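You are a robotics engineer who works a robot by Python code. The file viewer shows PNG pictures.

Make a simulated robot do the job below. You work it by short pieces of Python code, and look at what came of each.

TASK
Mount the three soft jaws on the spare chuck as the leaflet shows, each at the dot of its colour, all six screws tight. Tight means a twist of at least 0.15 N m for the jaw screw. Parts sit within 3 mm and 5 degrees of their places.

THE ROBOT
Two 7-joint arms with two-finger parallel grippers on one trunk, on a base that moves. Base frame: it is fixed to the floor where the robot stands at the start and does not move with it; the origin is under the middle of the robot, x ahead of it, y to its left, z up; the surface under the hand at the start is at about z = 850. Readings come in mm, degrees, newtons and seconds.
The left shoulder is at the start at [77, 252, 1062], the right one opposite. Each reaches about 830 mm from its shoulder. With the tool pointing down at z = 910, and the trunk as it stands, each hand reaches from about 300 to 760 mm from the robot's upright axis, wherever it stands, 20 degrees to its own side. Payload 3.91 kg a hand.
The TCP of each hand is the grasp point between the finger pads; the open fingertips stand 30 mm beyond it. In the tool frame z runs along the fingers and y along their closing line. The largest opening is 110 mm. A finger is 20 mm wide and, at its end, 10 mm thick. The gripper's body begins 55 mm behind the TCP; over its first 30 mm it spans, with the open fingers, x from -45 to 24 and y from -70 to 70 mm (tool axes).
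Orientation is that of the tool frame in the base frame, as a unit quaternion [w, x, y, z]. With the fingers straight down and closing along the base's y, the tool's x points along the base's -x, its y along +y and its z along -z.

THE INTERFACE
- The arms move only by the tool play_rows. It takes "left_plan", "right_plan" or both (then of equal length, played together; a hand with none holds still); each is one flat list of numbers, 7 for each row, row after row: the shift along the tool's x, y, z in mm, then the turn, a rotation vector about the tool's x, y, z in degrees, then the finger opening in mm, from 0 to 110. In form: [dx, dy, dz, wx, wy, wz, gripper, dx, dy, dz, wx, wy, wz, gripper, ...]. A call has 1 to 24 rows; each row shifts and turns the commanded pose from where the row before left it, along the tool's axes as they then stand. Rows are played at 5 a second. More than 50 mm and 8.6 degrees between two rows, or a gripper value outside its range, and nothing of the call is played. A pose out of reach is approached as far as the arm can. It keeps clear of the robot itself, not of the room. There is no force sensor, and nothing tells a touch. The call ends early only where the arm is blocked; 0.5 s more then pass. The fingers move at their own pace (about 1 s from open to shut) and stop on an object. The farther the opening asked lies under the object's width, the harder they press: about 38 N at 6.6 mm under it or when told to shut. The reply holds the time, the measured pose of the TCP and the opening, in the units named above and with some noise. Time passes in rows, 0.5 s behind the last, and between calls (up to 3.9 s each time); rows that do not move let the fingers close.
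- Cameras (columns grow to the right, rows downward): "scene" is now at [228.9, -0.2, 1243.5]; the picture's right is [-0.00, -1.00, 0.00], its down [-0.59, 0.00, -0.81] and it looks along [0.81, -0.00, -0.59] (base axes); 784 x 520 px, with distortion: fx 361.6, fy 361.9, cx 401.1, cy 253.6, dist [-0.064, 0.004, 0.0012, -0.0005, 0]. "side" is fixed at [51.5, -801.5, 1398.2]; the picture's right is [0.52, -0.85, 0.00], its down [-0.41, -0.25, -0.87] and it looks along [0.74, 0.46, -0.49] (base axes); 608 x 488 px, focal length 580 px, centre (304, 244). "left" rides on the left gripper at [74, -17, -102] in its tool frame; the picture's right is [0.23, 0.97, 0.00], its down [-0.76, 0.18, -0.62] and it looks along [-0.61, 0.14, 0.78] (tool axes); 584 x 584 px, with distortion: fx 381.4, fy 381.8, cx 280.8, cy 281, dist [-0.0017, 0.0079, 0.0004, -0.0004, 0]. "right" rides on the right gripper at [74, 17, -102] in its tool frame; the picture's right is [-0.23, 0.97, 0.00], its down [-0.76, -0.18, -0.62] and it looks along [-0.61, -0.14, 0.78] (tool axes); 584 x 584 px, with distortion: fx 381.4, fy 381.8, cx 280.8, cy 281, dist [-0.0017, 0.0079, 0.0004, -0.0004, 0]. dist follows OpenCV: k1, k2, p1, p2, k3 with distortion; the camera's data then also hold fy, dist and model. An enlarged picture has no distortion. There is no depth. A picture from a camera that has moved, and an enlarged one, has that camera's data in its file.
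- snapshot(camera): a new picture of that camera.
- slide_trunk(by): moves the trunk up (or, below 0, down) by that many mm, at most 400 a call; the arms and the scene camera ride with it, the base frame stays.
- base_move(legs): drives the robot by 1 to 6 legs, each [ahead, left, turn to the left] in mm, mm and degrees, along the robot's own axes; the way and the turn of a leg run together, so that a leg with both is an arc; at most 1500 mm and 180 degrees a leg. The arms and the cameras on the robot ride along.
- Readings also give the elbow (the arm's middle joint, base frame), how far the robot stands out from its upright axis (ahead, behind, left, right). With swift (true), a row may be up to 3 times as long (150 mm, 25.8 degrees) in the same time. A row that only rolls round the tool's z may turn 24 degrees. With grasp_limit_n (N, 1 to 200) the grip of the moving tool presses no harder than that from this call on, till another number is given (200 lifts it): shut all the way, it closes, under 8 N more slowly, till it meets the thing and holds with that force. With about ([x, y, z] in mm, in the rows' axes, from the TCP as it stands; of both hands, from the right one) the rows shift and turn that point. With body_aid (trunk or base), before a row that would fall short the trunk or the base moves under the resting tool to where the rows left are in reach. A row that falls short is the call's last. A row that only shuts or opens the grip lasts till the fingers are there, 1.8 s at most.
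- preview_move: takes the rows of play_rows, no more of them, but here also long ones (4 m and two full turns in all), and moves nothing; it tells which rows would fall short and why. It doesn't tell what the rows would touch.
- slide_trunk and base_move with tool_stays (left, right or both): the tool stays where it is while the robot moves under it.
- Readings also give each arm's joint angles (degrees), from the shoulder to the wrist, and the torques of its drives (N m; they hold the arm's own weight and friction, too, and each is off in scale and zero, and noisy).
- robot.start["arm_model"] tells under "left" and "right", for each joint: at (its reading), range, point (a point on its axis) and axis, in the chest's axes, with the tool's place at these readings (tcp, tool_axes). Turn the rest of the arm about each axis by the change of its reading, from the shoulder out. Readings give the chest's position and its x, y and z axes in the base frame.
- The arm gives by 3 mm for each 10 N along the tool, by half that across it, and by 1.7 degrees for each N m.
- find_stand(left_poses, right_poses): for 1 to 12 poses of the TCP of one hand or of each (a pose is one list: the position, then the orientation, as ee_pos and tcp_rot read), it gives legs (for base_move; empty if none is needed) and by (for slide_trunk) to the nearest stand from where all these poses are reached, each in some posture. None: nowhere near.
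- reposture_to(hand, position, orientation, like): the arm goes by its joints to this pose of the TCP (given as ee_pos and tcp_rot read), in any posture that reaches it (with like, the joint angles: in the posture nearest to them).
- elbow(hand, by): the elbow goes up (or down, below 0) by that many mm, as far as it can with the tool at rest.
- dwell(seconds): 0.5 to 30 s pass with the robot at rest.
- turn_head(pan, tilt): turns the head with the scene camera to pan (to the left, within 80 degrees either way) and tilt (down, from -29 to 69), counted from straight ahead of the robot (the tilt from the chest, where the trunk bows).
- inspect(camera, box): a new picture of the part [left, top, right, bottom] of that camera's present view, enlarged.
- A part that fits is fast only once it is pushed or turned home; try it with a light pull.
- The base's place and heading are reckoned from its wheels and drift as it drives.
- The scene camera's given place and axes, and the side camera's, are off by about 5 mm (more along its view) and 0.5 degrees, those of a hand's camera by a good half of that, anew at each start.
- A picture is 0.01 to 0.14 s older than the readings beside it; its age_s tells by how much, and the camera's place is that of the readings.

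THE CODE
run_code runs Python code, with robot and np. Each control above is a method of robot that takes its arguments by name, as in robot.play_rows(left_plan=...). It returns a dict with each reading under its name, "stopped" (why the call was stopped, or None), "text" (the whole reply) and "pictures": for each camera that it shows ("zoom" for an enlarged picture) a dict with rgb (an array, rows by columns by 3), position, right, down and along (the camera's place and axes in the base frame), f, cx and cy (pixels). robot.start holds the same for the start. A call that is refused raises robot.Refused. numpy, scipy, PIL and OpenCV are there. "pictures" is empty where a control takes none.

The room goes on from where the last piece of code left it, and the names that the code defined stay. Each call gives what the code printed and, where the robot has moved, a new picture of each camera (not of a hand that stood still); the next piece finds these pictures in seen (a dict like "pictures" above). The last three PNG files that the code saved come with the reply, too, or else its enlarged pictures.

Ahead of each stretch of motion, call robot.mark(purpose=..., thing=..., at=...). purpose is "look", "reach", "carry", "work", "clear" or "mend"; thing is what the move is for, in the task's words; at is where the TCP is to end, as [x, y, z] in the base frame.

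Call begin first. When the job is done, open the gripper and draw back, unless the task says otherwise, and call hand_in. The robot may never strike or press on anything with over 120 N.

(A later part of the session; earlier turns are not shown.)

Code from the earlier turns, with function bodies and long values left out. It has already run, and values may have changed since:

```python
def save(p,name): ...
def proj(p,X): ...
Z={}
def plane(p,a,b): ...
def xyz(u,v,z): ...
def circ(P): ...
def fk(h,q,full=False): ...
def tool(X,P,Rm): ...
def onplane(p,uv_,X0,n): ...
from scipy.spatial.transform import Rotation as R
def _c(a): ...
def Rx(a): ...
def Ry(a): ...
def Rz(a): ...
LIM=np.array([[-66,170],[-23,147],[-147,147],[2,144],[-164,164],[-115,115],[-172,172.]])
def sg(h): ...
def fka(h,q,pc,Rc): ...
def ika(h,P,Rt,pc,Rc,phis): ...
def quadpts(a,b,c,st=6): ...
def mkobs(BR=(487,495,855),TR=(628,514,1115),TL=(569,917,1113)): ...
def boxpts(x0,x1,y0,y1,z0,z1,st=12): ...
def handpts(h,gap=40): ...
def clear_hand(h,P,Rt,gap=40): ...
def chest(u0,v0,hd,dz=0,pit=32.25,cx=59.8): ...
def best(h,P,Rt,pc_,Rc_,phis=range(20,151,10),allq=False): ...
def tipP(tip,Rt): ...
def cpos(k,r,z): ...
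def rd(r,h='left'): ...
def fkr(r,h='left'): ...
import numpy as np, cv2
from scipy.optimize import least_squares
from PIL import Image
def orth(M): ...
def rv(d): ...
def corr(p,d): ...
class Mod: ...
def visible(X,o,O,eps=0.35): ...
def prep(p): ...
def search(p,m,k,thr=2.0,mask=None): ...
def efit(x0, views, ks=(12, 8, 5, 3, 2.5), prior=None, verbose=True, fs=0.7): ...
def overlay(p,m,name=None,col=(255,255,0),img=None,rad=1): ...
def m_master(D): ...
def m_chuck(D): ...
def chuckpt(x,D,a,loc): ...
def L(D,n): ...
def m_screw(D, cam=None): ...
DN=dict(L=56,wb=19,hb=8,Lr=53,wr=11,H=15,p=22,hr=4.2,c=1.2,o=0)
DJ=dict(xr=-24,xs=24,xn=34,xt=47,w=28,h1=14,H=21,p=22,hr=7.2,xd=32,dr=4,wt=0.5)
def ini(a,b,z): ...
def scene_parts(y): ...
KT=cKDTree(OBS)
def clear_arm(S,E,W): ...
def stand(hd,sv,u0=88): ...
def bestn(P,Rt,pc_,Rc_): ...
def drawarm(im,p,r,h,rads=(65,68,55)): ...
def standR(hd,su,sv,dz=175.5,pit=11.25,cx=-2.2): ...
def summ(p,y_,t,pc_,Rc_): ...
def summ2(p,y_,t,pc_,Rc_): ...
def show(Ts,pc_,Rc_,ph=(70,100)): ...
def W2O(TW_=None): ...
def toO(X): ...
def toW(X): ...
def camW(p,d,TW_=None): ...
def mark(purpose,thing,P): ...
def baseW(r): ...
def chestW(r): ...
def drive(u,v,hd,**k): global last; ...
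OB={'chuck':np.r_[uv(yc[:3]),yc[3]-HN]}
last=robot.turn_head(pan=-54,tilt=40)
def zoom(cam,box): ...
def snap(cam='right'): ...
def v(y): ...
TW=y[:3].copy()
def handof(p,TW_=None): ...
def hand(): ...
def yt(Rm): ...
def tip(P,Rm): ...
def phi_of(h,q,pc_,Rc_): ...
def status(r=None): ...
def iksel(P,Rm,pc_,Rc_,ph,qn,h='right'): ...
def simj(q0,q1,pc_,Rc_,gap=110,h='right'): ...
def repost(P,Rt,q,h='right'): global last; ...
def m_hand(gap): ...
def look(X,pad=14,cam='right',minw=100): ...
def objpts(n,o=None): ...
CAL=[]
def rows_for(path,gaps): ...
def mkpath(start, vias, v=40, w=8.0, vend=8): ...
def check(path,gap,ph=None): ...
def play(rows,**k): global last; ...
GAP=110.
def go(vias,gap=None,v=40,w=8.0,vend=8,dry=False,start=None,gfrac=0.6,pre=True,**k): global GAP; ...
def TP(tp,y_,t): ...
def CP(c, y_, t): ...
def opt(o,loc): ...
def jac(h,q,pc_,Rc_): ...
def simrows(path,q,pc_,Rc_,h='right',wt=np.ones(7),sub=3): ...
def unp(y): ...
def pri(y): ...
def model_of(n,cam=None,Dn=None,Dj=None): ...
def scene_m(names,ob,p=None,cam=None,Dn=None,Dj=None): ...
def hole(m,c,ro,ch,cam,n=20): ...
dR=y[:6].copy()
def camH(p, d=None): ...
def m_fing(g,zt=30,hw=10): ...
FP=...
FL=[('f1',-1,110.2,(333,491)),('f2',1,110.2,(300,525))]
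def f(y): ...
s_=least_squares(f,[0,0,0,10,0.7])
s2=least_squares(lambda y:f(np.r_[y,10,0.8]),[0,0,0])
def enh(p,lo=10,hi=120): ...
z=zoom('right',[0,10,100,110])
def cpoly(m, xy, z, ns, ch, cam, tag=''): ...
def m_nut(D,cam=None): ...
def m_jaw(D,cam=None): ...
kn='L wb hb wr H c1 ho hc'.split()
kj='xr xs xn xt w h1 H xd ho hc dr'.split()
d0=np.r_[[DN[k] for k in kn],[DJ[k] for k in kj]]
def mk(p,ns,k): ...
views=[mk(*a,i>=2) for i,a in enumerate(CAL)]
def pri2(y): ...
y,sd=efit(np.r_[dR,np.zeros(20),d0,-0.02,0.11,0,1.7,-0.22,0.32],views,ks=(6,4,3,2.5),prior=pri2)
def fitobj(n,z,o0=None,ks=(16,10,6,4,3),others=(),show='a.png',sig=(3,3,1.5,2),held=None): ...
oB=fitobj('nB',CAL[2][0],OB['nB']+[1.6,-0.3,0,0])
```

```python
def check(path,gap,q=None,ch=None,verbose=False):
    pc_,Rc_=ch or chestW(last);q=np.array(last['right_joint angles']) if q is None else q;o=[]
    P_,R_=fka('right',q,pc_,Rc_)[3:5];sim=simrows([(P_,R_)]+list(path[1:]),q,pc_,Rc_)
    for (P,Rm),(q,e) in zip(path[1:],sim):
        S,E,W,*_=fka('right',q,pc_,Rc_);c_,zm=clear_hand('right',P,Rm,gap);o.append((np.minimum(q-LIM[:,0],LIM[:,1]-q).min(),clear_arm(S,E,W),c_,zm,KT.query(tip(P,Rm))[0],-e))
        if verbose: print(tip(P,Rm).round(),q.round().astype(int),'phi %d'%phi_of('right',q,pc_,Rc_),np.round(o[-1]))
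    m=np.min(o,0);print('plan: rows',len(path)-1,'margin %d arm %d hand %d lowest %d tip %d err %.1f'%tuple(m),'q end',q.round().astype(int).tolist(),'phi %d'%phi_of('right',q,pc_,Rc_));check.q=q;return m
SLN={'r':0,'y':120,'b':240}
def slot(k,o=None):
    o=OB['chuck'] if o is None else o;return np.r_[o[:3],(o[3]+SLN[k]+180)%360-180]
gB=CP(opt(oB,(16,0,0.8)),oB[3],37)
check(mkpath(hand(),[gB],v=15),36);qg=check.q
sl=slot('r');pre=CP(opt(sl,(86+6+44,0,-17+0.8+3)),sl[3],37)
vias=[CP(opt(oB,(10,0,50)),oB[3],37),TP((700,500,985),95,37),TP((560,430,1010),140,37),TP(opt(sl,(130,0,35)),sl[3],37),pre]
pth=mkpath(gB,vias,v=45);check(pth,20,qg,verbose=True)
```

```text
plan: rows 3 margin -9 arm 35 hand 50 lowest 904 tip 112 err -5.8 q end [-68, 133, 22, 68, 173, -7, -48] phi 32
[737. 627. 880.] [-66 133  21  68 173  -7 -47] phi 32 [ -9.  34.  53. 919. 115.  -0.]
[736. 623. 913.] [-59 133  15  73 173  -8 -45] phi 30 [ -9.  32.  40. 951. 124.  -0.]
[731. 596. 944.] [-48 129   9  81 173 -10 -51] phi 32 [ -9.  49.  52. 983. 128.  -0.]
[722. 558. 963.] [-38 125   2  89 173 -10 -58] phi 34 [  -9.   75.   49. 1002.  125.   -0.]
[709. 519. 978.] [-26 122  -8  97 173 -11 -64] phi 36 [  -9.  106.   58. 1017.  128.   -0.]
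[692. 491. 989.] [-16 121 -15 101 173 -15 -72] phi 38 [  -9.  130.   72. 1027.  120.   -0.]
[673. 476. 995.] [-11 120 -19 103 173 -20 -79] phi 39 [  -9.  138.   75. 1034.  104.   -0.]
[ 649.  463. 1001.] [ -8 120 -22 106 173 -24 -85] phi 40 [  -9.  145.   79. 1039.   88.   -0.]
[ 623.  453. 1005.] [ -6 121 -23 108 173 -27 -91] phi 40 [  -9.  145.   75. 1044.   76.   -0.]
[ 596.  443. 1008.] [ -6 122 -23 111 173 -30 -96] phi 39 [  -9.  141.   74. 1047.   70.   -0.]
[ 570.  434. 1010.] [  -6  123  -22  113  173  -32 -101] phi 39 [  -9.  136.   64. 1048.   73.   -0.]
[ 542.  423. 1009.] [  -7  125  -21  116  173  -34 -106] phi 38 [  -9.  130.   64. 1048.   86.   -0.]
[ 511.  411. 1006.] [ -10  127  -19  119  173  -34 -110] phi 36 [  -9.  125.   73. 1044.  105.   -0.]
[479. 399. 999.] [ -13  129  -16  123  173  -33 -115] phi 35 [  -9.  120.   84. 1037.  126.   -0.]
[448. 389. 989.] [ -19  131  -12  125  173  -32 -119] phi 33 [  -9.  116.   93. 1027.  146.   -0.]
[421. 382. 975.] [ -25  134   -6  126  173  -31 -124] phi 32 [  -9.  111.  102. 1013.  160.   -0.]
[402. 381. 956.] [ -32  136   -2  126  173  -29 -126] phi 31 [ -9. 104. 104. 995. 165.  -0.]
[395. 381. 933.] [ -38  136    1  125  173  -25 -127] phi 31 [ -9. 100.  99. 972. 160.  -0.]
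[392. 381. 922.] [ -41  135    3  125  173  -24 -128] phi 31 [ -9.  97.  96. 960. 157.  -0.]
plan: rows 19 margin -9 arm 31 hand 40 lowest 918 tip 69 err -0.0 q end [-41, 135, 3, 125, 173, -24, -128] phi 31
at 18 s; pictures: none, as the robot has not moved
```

```python
pc_,Rc_=chestW(last);q0=np.array(last['right_joint angles']);Pn,Rn=hand()
def simj2(q0,q1,pc_,Rc_,gap=40):
    o=[]
    for a in np.linspace(0,1,21):
        S,E,W,Pp,Rp,*_=fka('right',q0+(q1-q0)*a,pc_,Rc_);o.append((clear_arm(S,E,W),*clear_hand('right',Pp,Rp,gap),KT.query(tip(Pp,Rp))[0],tip(Pp,Rp)[2]))
    return np.min(o,0).round()
def qfor(pose,ph,ch):
    o=[x for x in ika('right',*pose,*ch,[ph]) if x[1][5]<0 and x[1][1]<90];return o[0][1] if o else None
for nm,ps in (('here',(Pn,Rn)),('up',TP((740,570,940),80,37))):
  for ph in (100,115,130,145):
    q1=qfor(ps,ph,(pc_,Rc_))
    if q1 is None: print(nm,ph,None);continue
    print(nm,ph,q1.round(),simj2(q0,q1,pc_,Rc_))
for hd,u0,v0 in ((75,84,173),(60,90,250),(50,95,290)):
  ch=chest(u0,v0,hd,176,11.3,-2)
  print(hd,ch[0]+ch[1]@[20,-252,0])
  for ph in (100,115,130,145):
    q=qfor(gB,ph,ch)
    if q is None: print(ph,None);continue
    print(' ',ph,q.round(),end=' ');check(pth,20,q,ch)
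```

```text
here 100 [ 56.  60. -51.  73.  70. -45.   2.] [  4.   7. 914.  34. 870.]
here 115 [ 45.  54. -30.  73.  61. -53.  -3.] [  5.   8. 916.  37. 872.]
here 130 [ 40.  46. -14.  73.  53. -61.  -9.] [  2.   5. 914.  35. 870.]
here 145 [ 39.  37.  -1.  73.  44. -68. -16.] [ -2.   1. 911.  29. 867.]
up 100 [ 44.  69. -37.  85.  70. -49.   4.] [ 29.  29. 936.  76. 898.]
up 115 [ 34.  60. -17.  85.  63. -59.  -1.] [ 29.  30. 936.  80. 898.]
up 130 [ 31.  50.  -3.  85.  55. -68.  -8.] [ 25.  27. 936.  77. 898.]
up 145 [ 32.  41.   8.  85.  46. -76. -15.] [ 20.  21. 936.  69. 898.]
75 [ 331.97  124.79 1245.48]
  100 [ 57.  56. -54.  66.  71. -41.  -1.] plan: rows 19 margin 17 arm 37 hand 40 lowest 918 tip 69 err -0.0 q end [46, 76, -58, 124, 103, -63, -71] phi 88
  115 [ 48.  51. -34.  66.  62. -49.  -6.] plan: rows 19 margin 17 arm 37 hand 40 lowest 918 tip 69 err -0.0 q end [27, 71, -35, 124, 99, -70, -70] phi 96
  130 [ 43.  44. -17.  66.  53. -56. -12.] plan: rows 19 margin 17 arm 37 hand 40 lowest 918 tip 69 err -0.0 q end [14, 59, -15, 124, 92, -85, -68] phi 112
  145 [ 41.  36.  -3.  66.  44. -62. -18.] plan: rows 19 margin 13 arm 36 hand 40 lowest 918 tip 69 err -0.0 q end [10, 46, -4, 124, 86, -99, -68] phi 128
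60 [ 317.04  139.25 1245.48]
  100 [ 67.  46. -67.  65.  73. -41.  -5.] plan: rows 19 margin 17 arm 37 hand 40 lowest 918 tip 69 err -0.0 q end [58, 67, -68, 124, 101, -70, -73] phi 93
  115 [ 58.  42. -48.  65.  64. -49.  -9.] plan: rows 19 margin 17 arm 37 hand 40 lowest 918 tip 69 err -0.0 q end [41, 62, -48, 124, 97, -79, -72] phi 103
  130 [ 52.  36. -31.  65.  54. -56. -14.] plan: rows 19 margin 17 arm 37 hand 40 lowest 918 tip 69 err -0.0 q end [28, 54, -31, 124, 92, -89, -71] phi 115
  145 [ 48.  29. -16.  65.  45. -63. -21.] plan: rows 19 margin 10 arm 35 hand 40 lowest 918 tip 69 err -0.0 q end [21, 44, -19, 124, 86, -102, -71] phi 129
50 [ 299.36  141.51 1245.48]
  100 [ 73.  37. -74.  61.  77. -41. -10.] plan: rows 19 margin 20 arm 37 hand 40 lowest 918 tip 69 err -0.0 q end [65, 60, -75, 122, 101, -74, -76] phi 96
  115 [ 65.  34. -56.  61.  67. -49. -14.] plan: rows 19 margin 20 arm 36 hand 40 lowest 918 tip 69 err -0.0 q end [50, 56, -58, 122, 97, -82, -75] phi 105
  130 [ 58.  29. -39.  61.  57. -56. -18.] plan: rows 19 margin 19 arm 35 hand 40 lowest 918 tip 69 err -0.0 q end [38, 50, -42, 122, 92, -92, -74] phi 117
  145 [ 54.  23. -24.  61.  47. -62. -24.] plan: rows 19 margin 8 arm 33 hand 40 lowest 918 tip 69 err -0.0 q end [29, 42, -29, 122, 87, -104, -74] phi 129
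at 18 s; pictures: none, as the robot has not moved
```

```python
bestc=None
for tp in ((745,550,950),(755,550,950),(750,520,970),(765,530,960),(750,490,1000)):
    ps=TP(tp,80,37);q1=qfor(ps,125,(pc_,Rc_));m=simj2(q0,q1,pc_,Rc_);print(tp,q1.round(),m,end=' ');check(mkpath(ps,[CP(opt(oB,(8,0,25)),oB[3],37),gB]),36,q1)
```

```text
(745, 550, 950) [ 27.  55.  -2.  88.  59. -67.  -6.] [ 34.  35. 936.  91. 898.] plan: rows 5 margin 48 arm 43 hand 46 lowest 904 tip 112 err -0.0 q end [41, 42, -13, 66, 50, -58, -13] phi 133
(755, 550, 950) [ 28.  55.  -2.  86.  60. -66.  -8.] [ 28.  29. 936.  84. 898.] plan: rows 5 margin 48 arm 43 hand 46 lowest 904 tip 112 err -0.0 q end [41, 42, -13, 66, 50, -58, -13] phi 133
(750, 520, 970) [ 20.  57.   7.  93.  61. -70.  -7.] [ 38.  44. 936. 112. 898.] plan: rows 6 margin 45 arm 43 hand 46 lowest 904 tip 112 err -0.0 q end [41, 41, -11, 66, 49, -59, -14] phi 135
(765, 530, 960) [ 24.  57.   3.  88.  62. -68. -10.] [ 32.  32. 936.  91. 898.] plan: rows 6 margin 47 arm 43 hand 46 lowest 904 tip 112 err -0.0 q end [41, 41, -12, 66, 50, -58, -14] phi 135
(750, 490, 1000) [ 13.  59.  16.  99.  64. -74.  -6.] [ 38.  44. 936. 115. 898.] plan: rows 7 margin 41 arm 42 hand 45 lowest 904 tip 112 err -0.0 q end [41, 41, -11, 66, 49, -59, -14] phi 136
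at 18 s; pictures: none, as the robot has not moved
```

```python
ps=TP((744,530,965),80,37);q1=qfor(ps,120,(pc_,Rc_));print(simj2(q0,q1,pc_,Rc_))
mark('mend','arm posture for the T-nut',ps[0]);repost(*ps,q1)
tg=CP(opt(oB,(10,0,20)),oB[3],37);mark('reach','T-nut',gB[0])
if go([tg],v=35):
    z=look(objpts('nB'));oB=fitobj('nB',z,oB);CAL.append((z,['nB']))
```

```text
[ 38.  44. 936. 111. 898.]
t 21.8 tip [745.52 528.49 965.13] yaw,tilt,roll [80.12 36.92  0.07] gap 36.5 q [22, 61, 0, 93, 63, -65, -3] phi 118 clr arm 97 hand 70 chest z 1249.4 
plan: rows 6 margin 50 arm 47 hand 50 lowest 924 tip 114 err -0.0 q end [41, 45, -15, 71, 52, -59, -10] phi 130
t 23.5 tip [736.   623.25 886.1 ] yaw,tilt,roll [79.23 37.12 -0.21] gap 36.5 q [41, 45, -15, 71, 52, -59, -9] phi 130 clr arm 45 hand 49 chest z 1249.4 
n [173] rms 0.48
nB [731.46 605.35 860.31  79.62] shift [-1.33  0.97  0.59  0.07] sd [0.02 0.04 0.03 0.03]
at 23 s; pictures: scene, right, side, a.png
```

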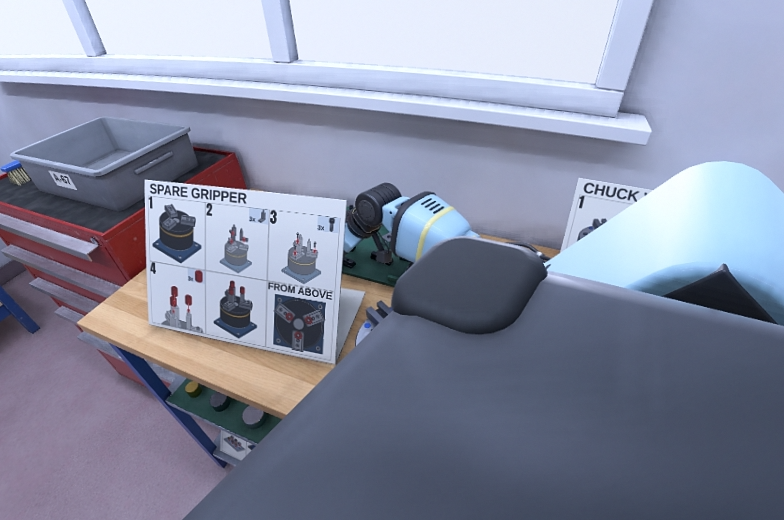

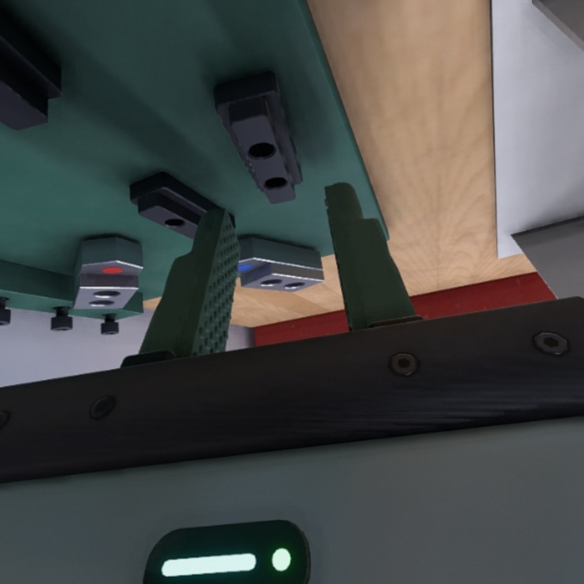

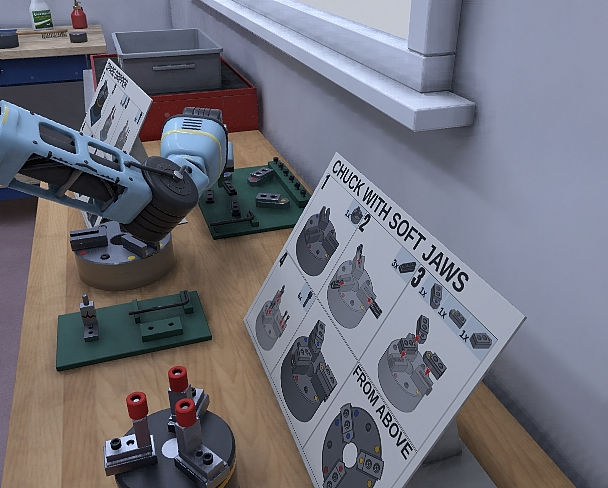

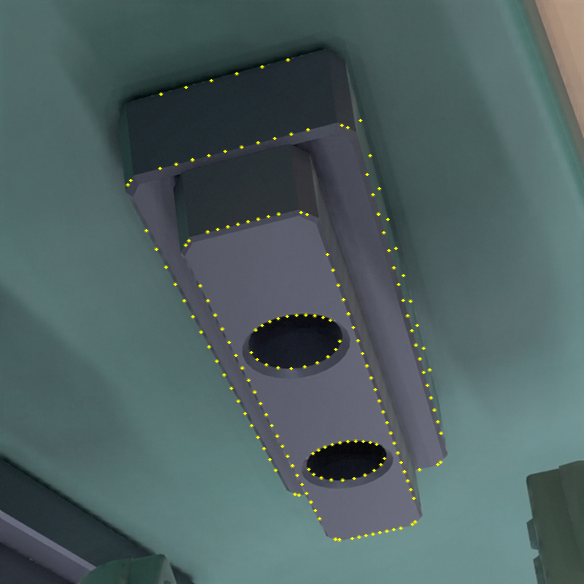

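```python
def err(tg):
    P,Rm=hand();e=tg[0]-P;print('err',e,np.degrees(R.from_matrix(tg[1]@Rm.T).as_rotvec()));return e
def grip(g,**k):
    global GAP
    play([np.r_[np.zeros(6),g]],**k);GAP=g;print('gap',last['right_finger_gap'])
gB=CP(opt(oB,(16,0,0.8)),oB[3],37)
go([gB],gap=30,v=15,vend=4,pre=False);err(gB)
grip(8);status()
def fitheld(n,z,Ph,Rh,ks=(16,10,6,4,3),show='a.png',sig=(2,2,2,3,3,3),mdl=None,extra=None):
    # pose of a held part in the hand's frame
    q=camH(z);occ=m_hand(z['gap'])
    if extra is not None: occ.add(extra,edges=False)
    def ps(y): return Ph+y[:3],Rh@rv(y[3:6])
    def v(y):
        P,Rm=ps(y);c=(q['position']-P)@Rm;return q,Mod().add(mdl(c) if mdl else model_of(n,c),P,Rm).add(occ,edges=False)
    y,sd=efit(np.zeros(6),[v],ks=ks,prior=lambda y:y/np.array(sig));print('held shift',y,'sd',sd)
    if show: overlay(*v(y),show)
    return ps(y)
def inhand(o,hp=None):
    P,Rm=hp or hand();return (o[:3]-P)@Rm,Rm.T@Rz(o[3])
z=look(objpts('nB',oB));HELD=fitheld('nB',z,*inhand(oB));print(HELD[0])
```

```text
t 24.4 tip [736.71 628.69 867.42] yaw,tilt,roll [79.85 36.89  0.23] gap 30.7 q [42, 43, -16, 66, 52, -57, -12] phi 131 clr arm 51 hand 59 chest z 1249.4 
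err [-1.1   0.24 -0.33] [ 0.06 -0.25 -0.24]
gap 18.0
t 24.9 tip [736.71 628.67 867.38] yaw,tilt,roll [79.85 36.88  0.23] gap 18.0 q [42, 43, -16, 66, 52, -57, -12] phi 131 clr arm 51 hand 59 chest z 1249.4 
n [106] rms 0.78
held shift [-0.69  0.14 -0.29  0.61  0.13  0.63] sd [0.1  0.04 0.19 0.18 0.07 0.09]
[22.66  1.16 21.04]
at 25 s; pictures: scene, right, side, a.png
```

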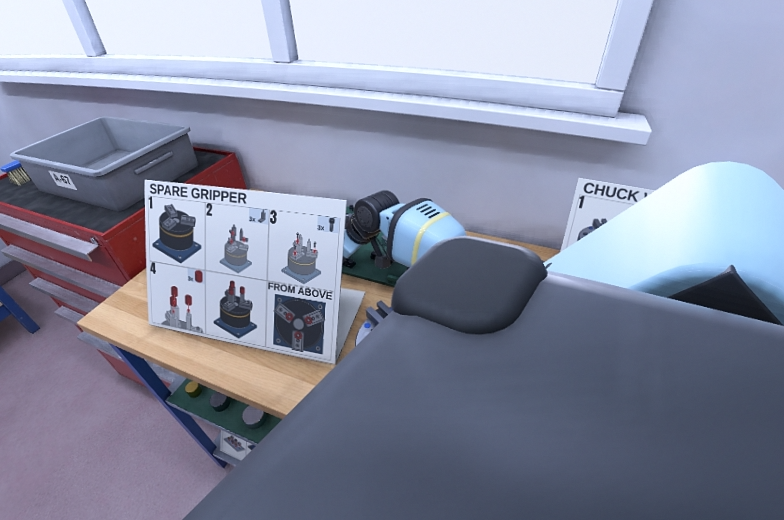

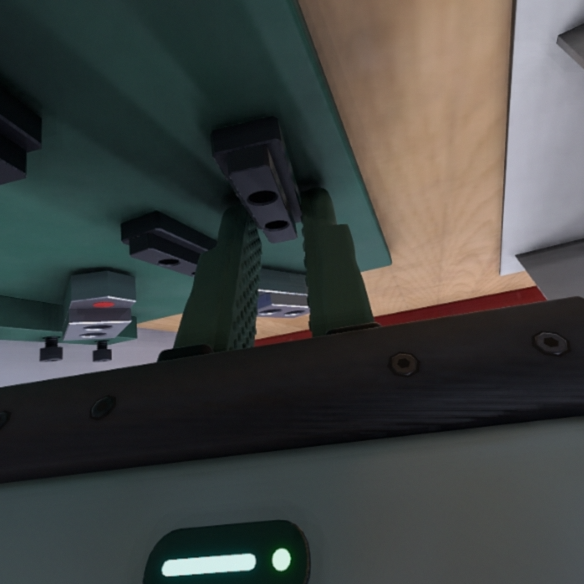

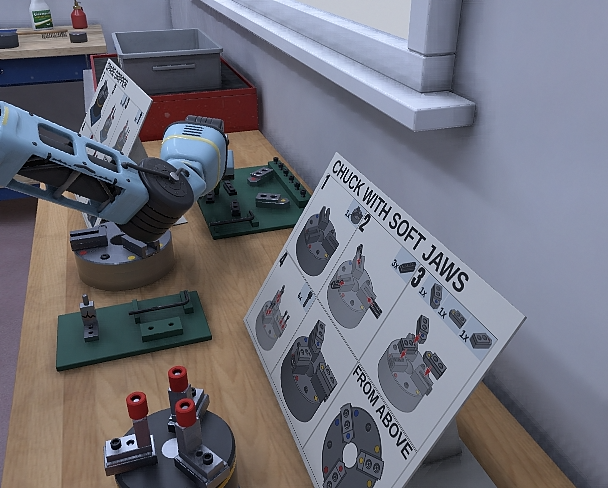

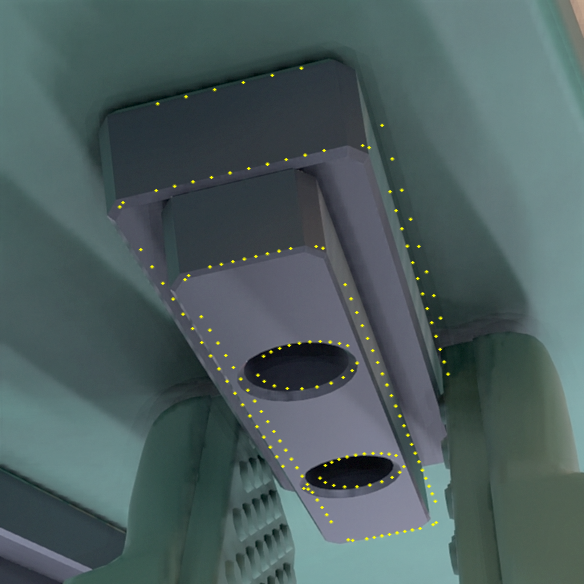

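```python
def coarse(p,m,rad=40,cap=5.0):
    X,T_=m.pts();u_=proj(p,X);t=proj(p,X+T_*0.2)-u_;t/=np.linalg.norm(t,axis=1)[:,None]+1e-9;H,W=p['rgb'].shape[:2]
    ok=visible(X,p['position'],m.O)&(u_[:,0]>2)&(u_[:,0]<W-3)&(u_[:,1]>2)&(u_[:,1]<H-3)
    im=cv2.GaussianBlur(prep(p),(0,0),1.3);gx=cv2.Sobel(im,cv2.CV_32F,1,0)/8;gy=cv2.Sobel(im,cv2.CV_32F,0,1)/8
    gx=np.pad(gx,((rad,rad),(rad,rad),(0,0)));gy=np.pad(gy,((rad,rad),(rad,rad),(0,0)));sc=np.zeros((2*rad+1,2*rad+1))
    for (a,b),(tx,ty) in zip(np.round(u_[ok]).astype(int),t[ok]):
        X_,Y_=gx[b:b+2*rad+1,a:a+2*rad+1],gy[b:b+2*rad+1,a:a+2*rad+1]
        g=np.sqrt(((X_*-ty+Y_*tx)**2).mean(2))-np.sqrt(((X_*tx+Y_*ty)**2).mean(2));sc+=np.sqrt(np.clip(g,0,cap))
    j,i=np.unravel_index(sc.argmax(),sc.shape);c=X[ok].mean(0);dep=(c-p['position'])@p['along']
    return ((i-rad)*np.array(p['right'])+(j-rad)*np.array(p['down']))*dep/p['f'],(c-p['position'])/np.linalg.norm(c-p['position'])
def fitheld(n,z,Ph,Rh,ks=(9,6,4,3),show='a.png',sig=(2,2,2,3,3,3),mdl=None,extra=None,rad=40):
    q=camH(z);occ=m_hand(z['gap'])
    if extra is not None: occ.add(extra,edges=False)
    def ps(y): return Ph+y[:3],Rh@rv(y[3:6])
    def v(y):
        P,Rm=ps(y);c=(q['position']-P)@Rm;return q,Mod().add(mdl(c) if mdl else model_of(n,c),P,Rm).add(occ,edges=False)
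    y0=np.zeros(6)
    if rad: y0[:3]=coarse(*v(y0),rad)[0]
    y,sd=efit(y0,[v],ks=ks,prior=lambda y:y/np.array(sig));print('held shift',y,'sd',sd,'at',ps(y)[0])
    if show: overlay(*v(y),show)
    return ps(y)
def fitobj(n,z,o0=None,ks=(9,6,4,3),others=(),show='a.png',sig=(3,3,1.5,2),held=None,rad=50):
    o0=OB[n].copy() if o0 is None else np.array(o0,float);q=camW(z,dR,z['TW'])
    occ=scene_m(others,OB,z,q['position'])
    if held is not None: occ.add(held,edges=False)
    def v(y): return q,scene_m([n],{n:y},None,q['position']).add(occ,edges=False)
    y0=o0.copy()
    if rad:
        d,e=coarse(*v(y0),rad);y0[:3]+=d-e*d[2]/e[2]*0.7
    y,sd=efit(y0,[v],ks=ks,prior=lambda y:(y-o0)/np.array(sig));print(n,y,'shift',y-o0,'sd',sd)
    if show: overlay(*v(y),show)
    return y
HELD=fitheld('nB',z,*inhand(oB))
sl=slot('r');pre=CP(opt(sl,(86+8+44,0,-17+0.8+22)),sl[3],37)
vias=[CP(opt(oB,(10,0,50)),oB[3],37),TP((700,500,985),95,37),TP((560,425,1010),140,37),TP(opt(sl,(130,0,55)),sl[3]+360*(sl[3]<0)-5,37),pre]
mark('carry','T-nut',pre[0]);go(vias,v=45,dry=True);
```

```text
n [165] rms 0.49
held shift [-0.43 -0.92 -0.79  0.53  0.24 -0.32] sd [0.04 0.02 0.07 0.06 0.03 0.03] at [22.92  0.1  20.54]
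plan: rows 18 margin 14 arm 35 hand 38 lowest 920 tip 74 err -0.0 q end [14, 59, -13, 127, 94, -86, -66] phi 113
at 25 s; pictures: scene, side, a.png
```

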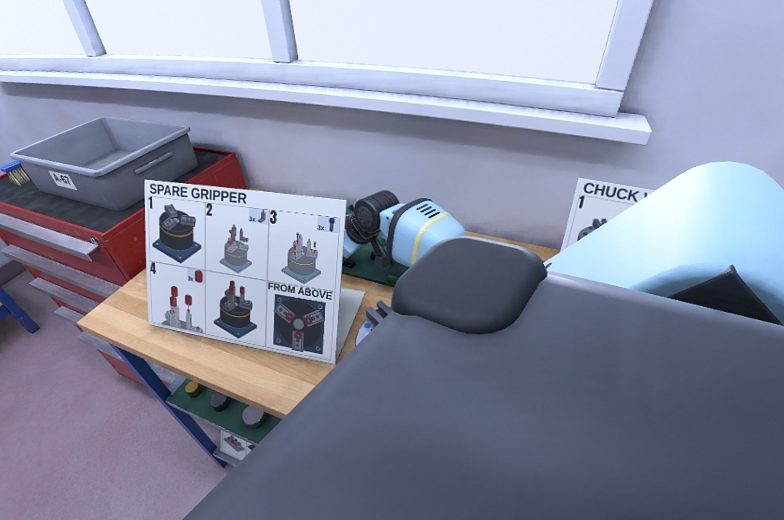

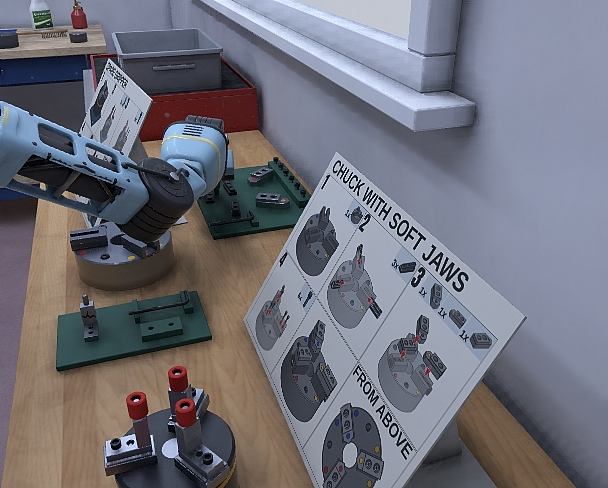

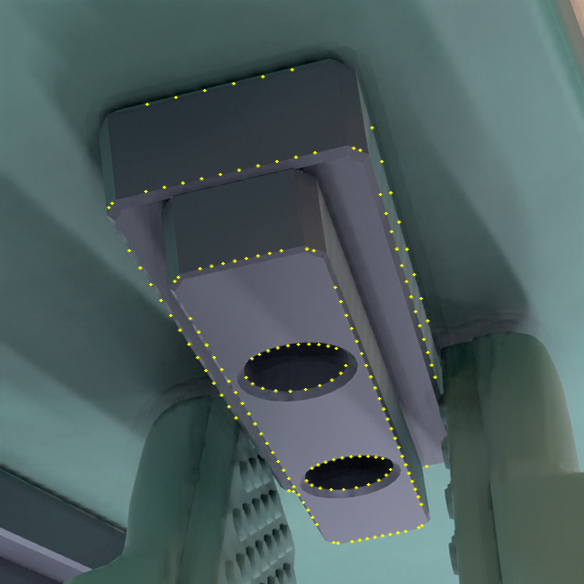

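```python
def heldpts(n,hp=None):
    P,Rm=hp or hand();return (model_of(n).pts()[0]@HELD[1].T+HELD[0])@Rm.T+P
tg=CP(opt(oB,(8,0,40)),oB[3],37);go([tg],v=25,vend=10,pre=False);err(tg)
z=look(heldpts('nB'));HELD=fitheld('nB',z,*HELD);P,Rm=hand();print('nut axes',(Rm@HELD[1]).round(3))
```

```text
t 25.9 tip [733.67 618.92 907.42] yaw,tilt,roll [79.81 37.03 -0.35] gap 8.9 q [41, 46, -14, 74, 52, -62, -8] phi 129 clr arm 36 hand 39 chest z 1249.4 
err [ 0.76  2.15 -1.09] [ 0.03  0.35 -0.19]
n [26] rms 0.85
held shift [ 3.97 -0.35 -3.6   0.81  2.05 -0.06] sd [0.19 0.09 0.39 0.4  0.22 0.22] at [26.89 -0.24 16.94]
nut axes [[ 0.19 -0.98  0.02]
 [ 0.98  0.19  0.03]
 [-0.04  0.01  1.  ]]
at 26 s; pictures: scene, right, side, a.png
```

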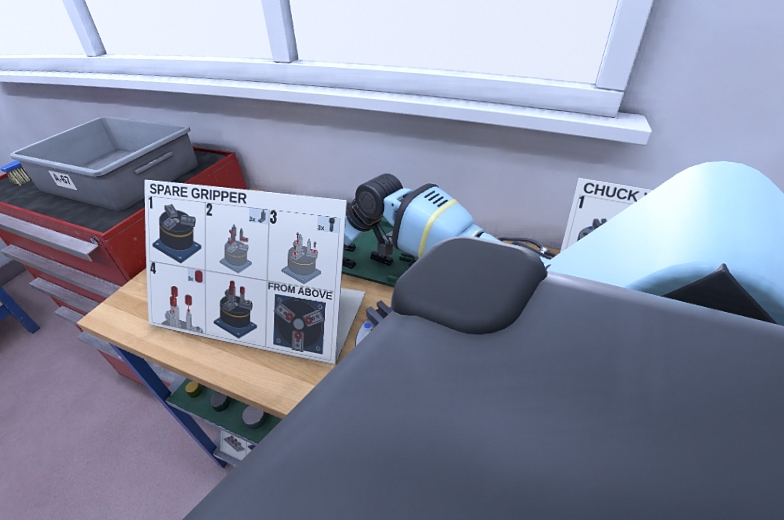

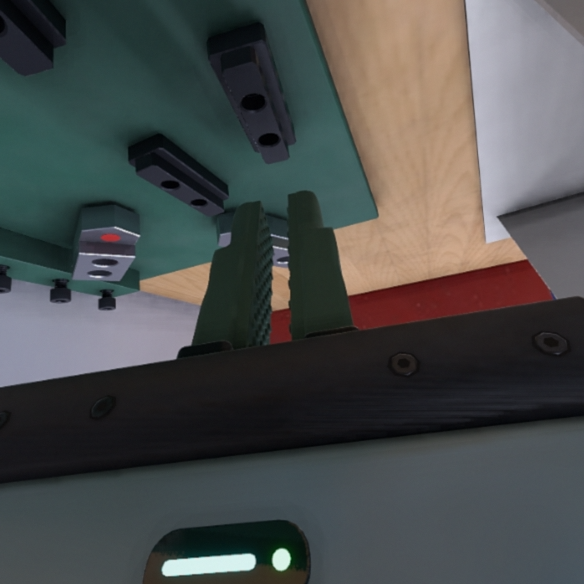

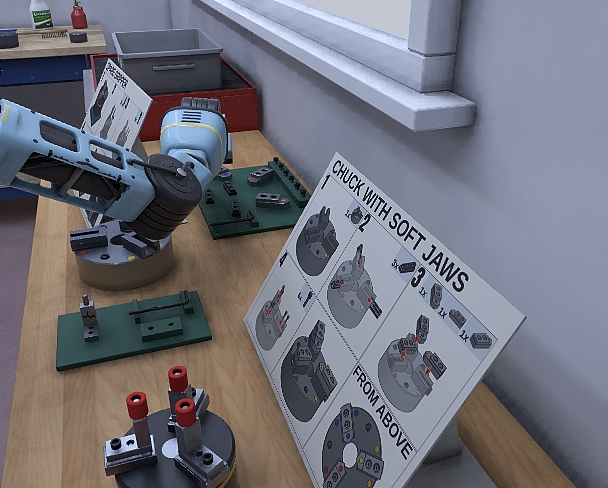

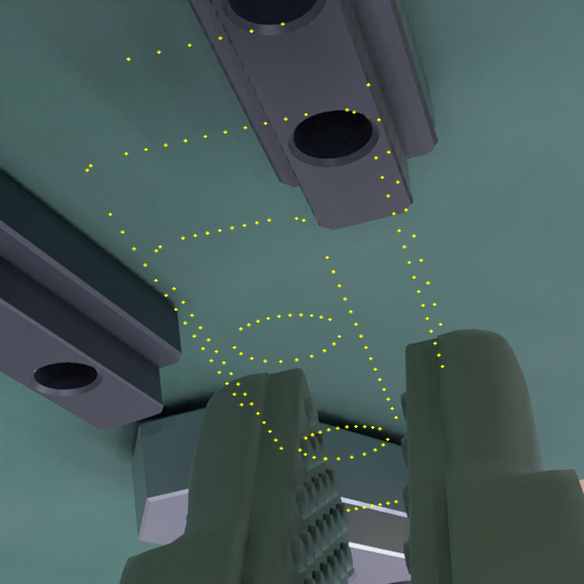

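```python
print('corner in nut frame at the grasp',(np.array([10,0,30.])-[22.92,0.1,20.54])@inhand(oB,gB)[1])
z=look(objpts('nB',oB));oB2=fitobj('nB',z,oB)
for t in (0,10,15,20,25,30):
    print(t,[(rr,round(clear_hand('right',*TP(opt(slot('b'),(rr,0,-16+10*np.sin(np.radians(t)))),slot('b')[3],t),20)[0])) for rr in (105,110,115,120,125,130,135)])
Z['hs']=zoom('scene',[335,170,445,280]);save(Z['hs'],'b.png')
save(zoom('scene',[330,160,560,310]),'c.png')
```

```text
corner in nut frame at the grasp [16.01 -0.1   0.22]
n [167] rms 0.43
nB [730.41 602.83 861.03  81.41] shift [-1.05 -2.51  0.72  1.79] sd [0.02 0.04 0.04 0.03]
0 [(105, -8), (110, -13), (115, -17), (120, -21), (125, -25), (130, -29), (135, -32)]
10 [(105, 4), (110, 4), (115, 2), (120, 1), (125, -3), (130, -8), (135, -12)]
15 [(105, 10), (110, 8), (115, 4), (120, 4), (125, 3), (130, 1), (135, -2)]
20 [(105, 15), (110, 12), (115, 9), (120, 8), (125, 4), (130, 3), (135, 2)]
25 [(105, 24), (110, 19), (115, 15), (120, 11), (125, 8), (130, 8), (135, 4)]
30 [(105, 32), (110, 27), (115, 23), (120, 18), (125, 14), (130, 10), (135, 8)]
at 26 s; pictures: a.png, b.png, c.png
```

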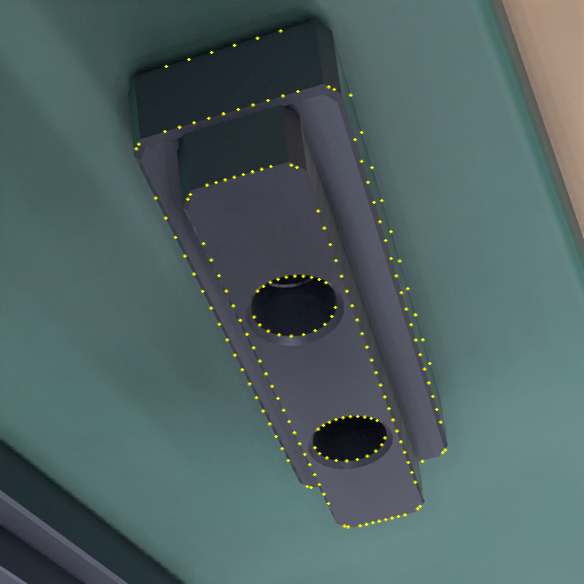

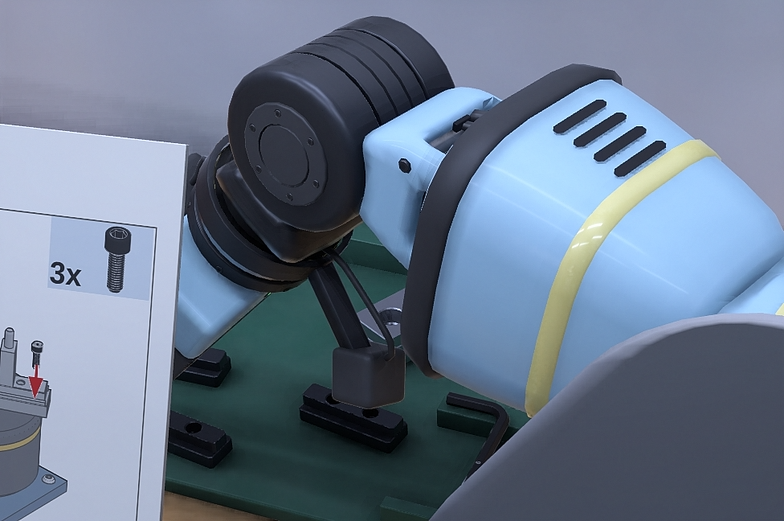

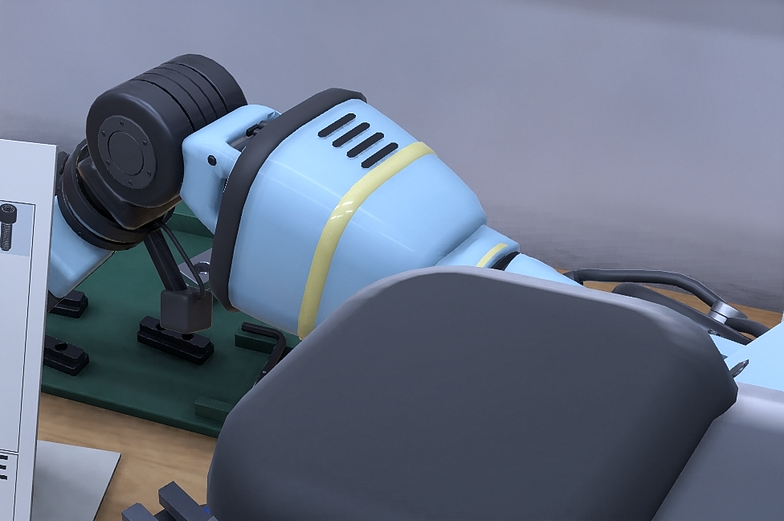

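```python
oB=oB2
for t in (8,12,15):
    gB=CP(opt(oB,(3,0,0.6)),oB[3],t);up=CP(opt(oB,(0,0,20)),oB[3],t)
    print(t);check(mkpath(hand(),[up,gB],v=25),32);qg=check.q
    sl=slot('r');pre=CP(opt(sl,(86+8+31,0,-17+0.6+22)),sl[3],t)
    vias=[CP(opt(oB,(-8,-3,45)),oB[3],t),TP((725,500,985),90,t+5),TP((590,400,1010),135,t+10),TP(opt(sl,(120,0,55)),sl[3]+360*(sl[3]<0)-5,t),pre,CP(opt(sl,(86+8+31,0,-17)),sl[3],t),CP(opt(sl,(92,0,-17)),sl[3],t)]
    check(mkpath(gB,vias,v=45),20,qg,verbose=(t==12))
```

```text
8
plan: rows 6 margin 31 arm -4 hand 36 lowest 935 tip 105 err -0.0 q end [68, 35, -30, 37, 46, -81, -19] phi 134
plan: rows 20 margin 4 arm -2 hand 46 lowest 949 tip 108 err -0.0 q end [27, 61, -29, 134, 69, -97, -53] phi 111
12
plan: rows 6 margin 33 arm 7 hand 36 lowest 934 tip 105 err -0.0 q end [63, 37, -28, 45, 48, -79, -17] phi 133
[733. 613. 878.] [ 63  38 -27  48  48 -81 -15] phi 133 [ 34.   7.  56. 949. 108.  -0.]
[734. 604. 909.] [ 62  42 -26  55  49 -86 -13] phi 132 [ 29.  14.  53. 981. 118.  -0.]
[732. 575. 942.] [ 56  48 -22  67  54 -90 -12] phi 130 [  25.   39.   55. 1012.  126.   -0.]
[730. 540. 966.] [ 49  54 -18  78  59 -92 -11] phi 126 [  23.   67.   49. 1036.  136.   -0.]
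[725. 501. 985.] [ 39  61 -11  88  66 -91 -11] phi 121 [  24.   95.   51. 1053.  150.   -0.]
[715. 476. 992.] [ 31  66  -5  93  73 -90 -17] phi 117 [  25.  108.   67. 1060.  141.   -0.]
[696. 454. 999.] [ 21  70   2  98  79 -88 -22] phi 113 [  27.  111.   73. 1066.  130.   -0.]
[ 671.  435. 1004.] [ 11  71  12 104  83 -88 -27] phi 111 [  27.  116.   81. 1071.  120.   -0.]
[ 643.  419. 1007.] [  4  69  19 110  85 -90 -32] phi 113 [  25.  118.   84. 1074.  113.   -0.]
[ 614.  407. 1009.] [  1  67  23 115  86 -92 -36] phi 115 [  23.  118.   90. 1075.  110.   -0.]
[ 586.  399. 1010.] [  0  66  23 119  88 -93 -40] phi 115 [  22.  119.   83. 1076.  110.   -0.]
[ 553.  394. 1009.] [  1  68  19 124  89 -93 -41] phi 112 [  20.  118.   82. 1076.  113.   -0.]
[ 517.  389. 1006.] [  5  70  12 129  89 -92 -41] phi 109 [  15.  118.   92. 1074.  123.   -0.]
[ 479.  385. 1002.] [ 15  72  -1 133  88 -92 -40] phi 107 [  11.  116.  106. 1070.  138.   -0.]
[446. 382. 995.] [ 26  67 -13 137  85 -97 -40] phi 111 [   7.  110.  121. 1065.  154.   -0.]
[420. 381. 986.] [  32   61  -21  138   82 -102  -41] phi 115 [   6.  107.  136. 1057.  166.   -0.]
[403. 381. 953.] [  31   58  -26  138   75 -101  -46] phi 116 [   6.  107.  135. 1024.  163.   -0.]
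[401. 381. 916.] [ 27  57 -29 135  70 -97 -50] phi 115 [  9. 107. 120. 987. 150.  -0.]
[423. 381. 914.] [ 25  60 -27 133  71 -95 -54] phi 111 [ 11. 107. 104. 985. 138.  -0.]
[434. 381. 914.] [ 24  62 -26 132  72 -94 -56] phi 110 [ 12. 107.  97. 985. 133.  -0.]
plan: rows 20 margin 5 arm 7 hand 49 lowest 948 tip 108 err -0.0 q end [24, 62, -26, 132, 72, -94, -56] phi 110
15
plan: rows 5 margin 35 arm 15 hand 37 lowest 934 tip 105 err -0.0 q end [59, 39, -26, 50, 49, -78, -15] phi 132
plan: rows 20 margin 6 arm 14 hand 48 lowest 948 tip 108 err -0.0 q end [22, 63, -23, 131, 75, -92, -58] phi 109
at 26 s; pictures: none, as the robot has not moved
```

```python
OB['nB']=oB
P1=hand();last=robot.dwell(seconds=0.5);P2=hand();print('settling',P2[0]-P1[0],toW(last['right_ee_pos'])-P2[0])
def go(vias,gap=None,v=40,w=8.0,vend=8,dry=False,start=None,gat=0,pre=True,**k):
    global GAP
    start=start or hand();path=mkpath(start,vias,v,w,vend);gap=GAP if gap is None else gap;n=len(path)-1
    rows=rows_for(path,[gap if i>=int(gat*n) else GAP for i in range(n)])
    if pre:
        m=check(path,max(gap,GAP,20))
        if m[1]<12 or m[2]<4 or m[0]<2: print('too close');return False
    if dry: return path
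    if pre=='p' and n<=24:
        t=robot.preview_move(right_plan=[float(x) for x in np.concatenate(rows)])['text']
        if t!='every row is in reach': print('PREVIEW',t);return False
    ok=play(rows,**k);GAP=gap;status();err(vias[-1]);return ok
oC=OB['nC'];tC=6
tg=TP(opt(oC,(-13,0,24)),oC[3],tC)
pth=go([TP(opt(oC,(25,10,55)),oC[3],22),tg],gap=34,dry=True);qg=check.q
gC=TP(opt(oC,(-13,0,1.8)),oC[3],tC);sl=slot('y');yi=sl[3]+180
vias=[TP(opt(oC,(-18,0,45)),oC[3],tC),TP((720,400,975),95,tC),TP(opt(sl,(150,0,35)),yi,tC),TP(opt(sl,(135,0,-15)),yi,tC),TP(opt(sl,(98,0,-15)),yi,tC)]
check(mkpath(gC,vias),20,qg,verbose=True)
```

```text
settling [-0.05  0.16 -0.1 ] [-0.68  3.51 -1.17]
plan: rows 6 margin 26 arm 45 hand 48 lowest 955 tip 125 err -0.0 q end [51, 51, -23, 61, 55, -89, -15] phi 124
[769. 511. 876.] [ 51  51 -23  61  55 -88 -15] phi 124 [ 27.  80.  90. 950. 150.  -0.]
[768. 506. 907.] [ 51  53 -22  65  56 -92 -14] phi 124 [ 23.  81.  90. 981. 158.  -0.]
[760. 484. 937.] [ 47  58 -19  74  61 -95 -14] phi 121 [  20.   90.   91. 1011.  171.   -0.]
[747. 454. 958.] [ 39  64 -15  84  67 -96 -13] phi 116 [  19.  102.   85. 1032.  184.   -0.]
[731. 421. 972.] [ 28  72  -8  93  74 -94 -12] phi 108 [  21.  109.  101. 1045.  184.   -0.]
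[712. 387. 975.] [  2  79  10 101  81 -87 -13] phi 98 [  28.  119.  118. 1048.  189.   -0.]
[692. 353. 974.] [-12  71  29 109  76 -95 -17] phi 107 [  20.  120.  141. 1048.  200.   -0.]
[670. 321. 973.] [ -18   63   39  117   74 -100  -22] phi 112 [  15.  130.  130. 1047.  197.   -0.]
[648. 289. 971.] [ -23   57   46  124   73 -104  -26] phi 116 [  11.  143.  126. 1045.  179.   -0.]
[622. 259. 967.] [ -28   51   50  130   73 -106  -33] phi 117 [   9.  159.  130. 1041.  169.   -0.]
[609. 256. 945.] [ -30   49   48  132   70 -103  -36] phi 115 [  12.  163.  125. 1018.  166.   -0.]
[604. 267. 914.] [-29  49  40 130  65 -98 -36] phi 113 [ 14. 155. 117. 987. 167.  -0.]
[592. 287. 914.] [-25  52  35 130  65 -98 -31] phi 113 [ 14. 153. 134. 987. 189.  -0.]
[586. 298. 914.] [-23  53  32 130  65 -98 -29] phi 113 [ 14. 147. 144. 987. 200.  -0.]
plan: rows 14 margin 8 arm 79 hand 85 lowest 949 tip 149 err -0.0 q end [-23, 53, 32, 130, 65, -98, -29] phi 113
at 26 s; pictures: scene, side
```

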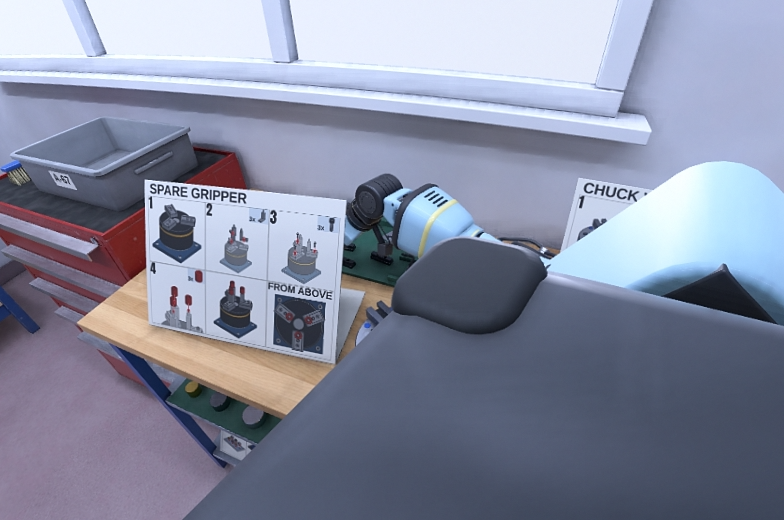

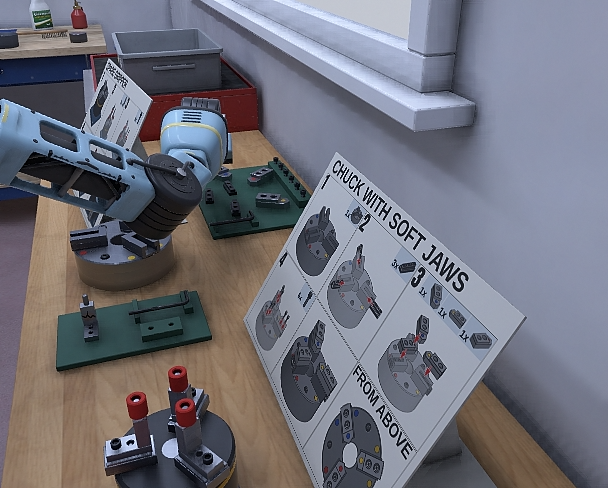

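```python
LOG=[]
def logit(tag,extra=None):
    P,Rm=hand();LOG.append(dict(tag=tag,cam=P,R=Rm,ee=toW(last['right_ee_pos']),fk=fka('right',last['right_joint angles'],*chestW(last))[3],x=extra));print(tag,'cam',P,'ee-cam',LOG[-1]['ee']-P,'fk-cam',LOG[-1]['fk']-P)
z=look(objpts('nA'));oA=fitobj('nA',z,show=None);z=look(objpts('nC'));oC=fitobj('nC',z,show=None);logit('before')
tg=TP(opt(oC,(-13,0,24)),oC[3],tC);mark('reach','T-nut',tg[0])
go([TP(opt(oC,(25,10,55)),oC[3],22),tg],gap=34);logit('after')
z=look(objpts('nC',oC));oC=fitobj('nC',z,oC)
```

```text
n [160] rms 0.56
nA [783.85 631.64 860.85  93.15] shift [ 1.29 -1.11  1.38  0.13] sd [0.05 0.07 0.05 0.05]
n [26] rms 0.63
nC [773.02 523.69 860.24  81.04] shift [ 1.74 -1.11  0.77  0.29] sd [0.17 0.11 0.18 0.19]
before cam [730.29 601.32 931.27] ee-cam [-0.68  3.51 -1.17] fk-cam [-0.59  2.09 -0.08]
plan: rows 6 margin 26 arm 45 hand 48 lowest 955 tip 126 err -0.0 q end [51, 51, -23, 61, 55, -89, -15] phi 124
t 28.1 tip [769.88 512.15 882.76] yaw,tilt,roll [80.72  6.13  0.22] gap 34.0 q [52, 51, -23, 61, 55, -89, -15] phi 124 clr arm 78 hand 91 chest z 1249.4 
err [ 1.02 -1.22  1.49] [-0.16 -0.2   0.32]
after cam [769.48 508.97 912.59] ee-cam [ 0.14  2.19 -0.59] fk-cam [-0.41  0.95  0.74]
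n [179] rms 0.45
nC [771.49 524.13 860.    80.62] shift [-1.53  0.44 -0.24 -0.41] sd [0.01 0.04 0.06 0.03]
at 28 s; pictures: scene, right, side, a.png
```

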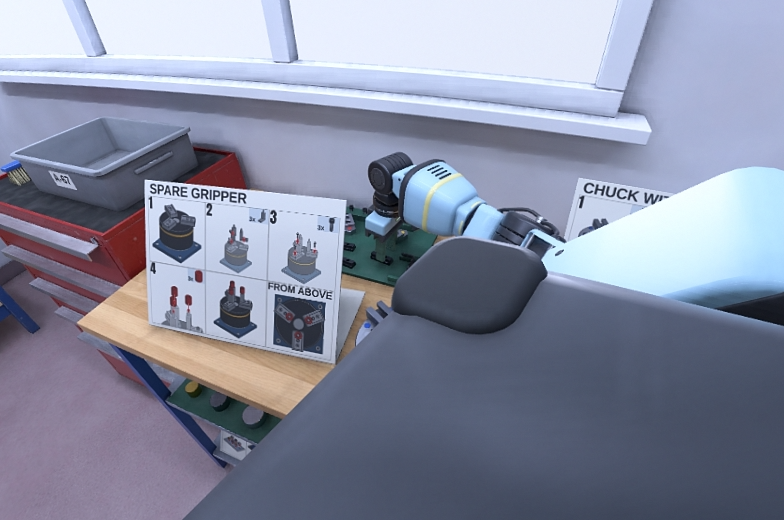

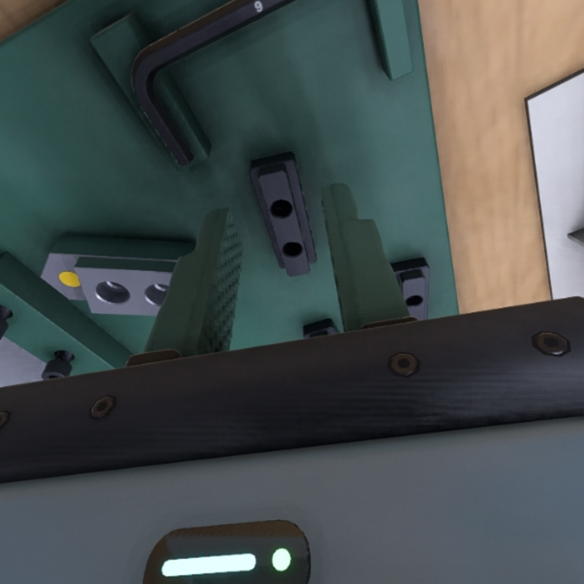

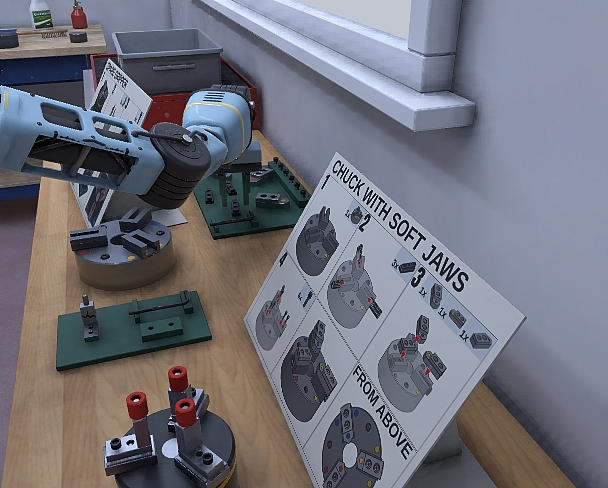

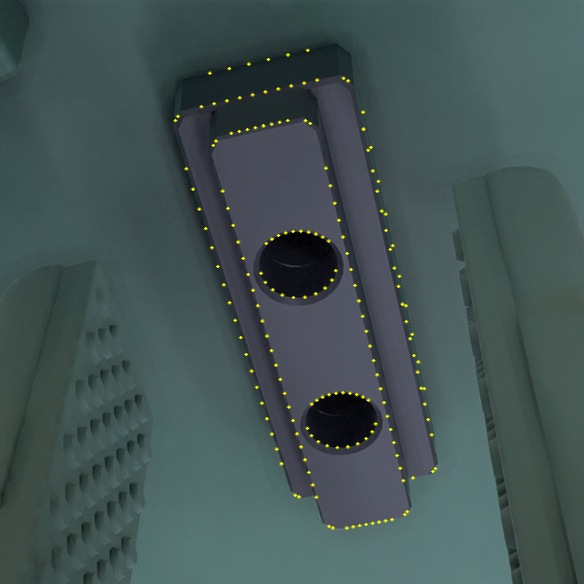

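```python
Z['r_key']=zoom('right',[80,0,300,220]);Z['r_key']['TW']=TW.copy();Z['r_key_nC']=oC.copy();save(Z['r_key'],'b.png')
gC=TP(opt(oC,(-13,0,1.7)),oC[3],tC);mark('reach','T-nut',gC[0])
go([gC],v=15,vend=4,pre=False);logit('down')
z=look(objpts('nC',oC));oC2=fitobj('nC',z,oC,show=None);P,Rm=hand();print('tip in nut',(tip(P,Rm)-oC2[:3])@Rz(oC2[3]))
grip(5,grasp_limit_n=25);last=robot.dwell(seconds=0.5);print(last['right_finger_gap'])
Ph,Rh=inhand(oC2,(P,Rm));Ph[1]=0
z=look(objpts('nC',oC));HELD=fitheld('nC',z,Ph,Rh)
```

```text
t 29.2 tip [769.91 510.48 862.  ] yaw,tilt,roll [80.64  6.17 -0.01] gap 34.0 q [50, 50, -23, 59, 54, -86, -16] phi 124 clr arm 80 hand 93 chest z 1249.4 
err [-0.52  0.92 -0.29] [-0.17  0.04 -0.02]
down cam [769.38 507.3  891.83] ee-cam [-0.9   1.78 -0.63] fk-cam [-0.99  1.88 -0.24]
n [175] rms 0.46
nC [772.35 523.05 860.87  80.54] shift [ 0.87 -1.08  0.86 -0.08] sd [0.01 0.04 0.05 0.03]
tip in nut [-12.81   0.34   1.13]
gap 18.5
18.5
n [127] rms 0.38
held shift [-0.04 -0.06 -0.2   0.21  0.22  0.08] sd [0.08 0.03 0.1  0.13 0.07 0.04] at [-12.65  -0.06  32.31]
at 31 s; pictures: scene, right, side, b.png, a.png
```

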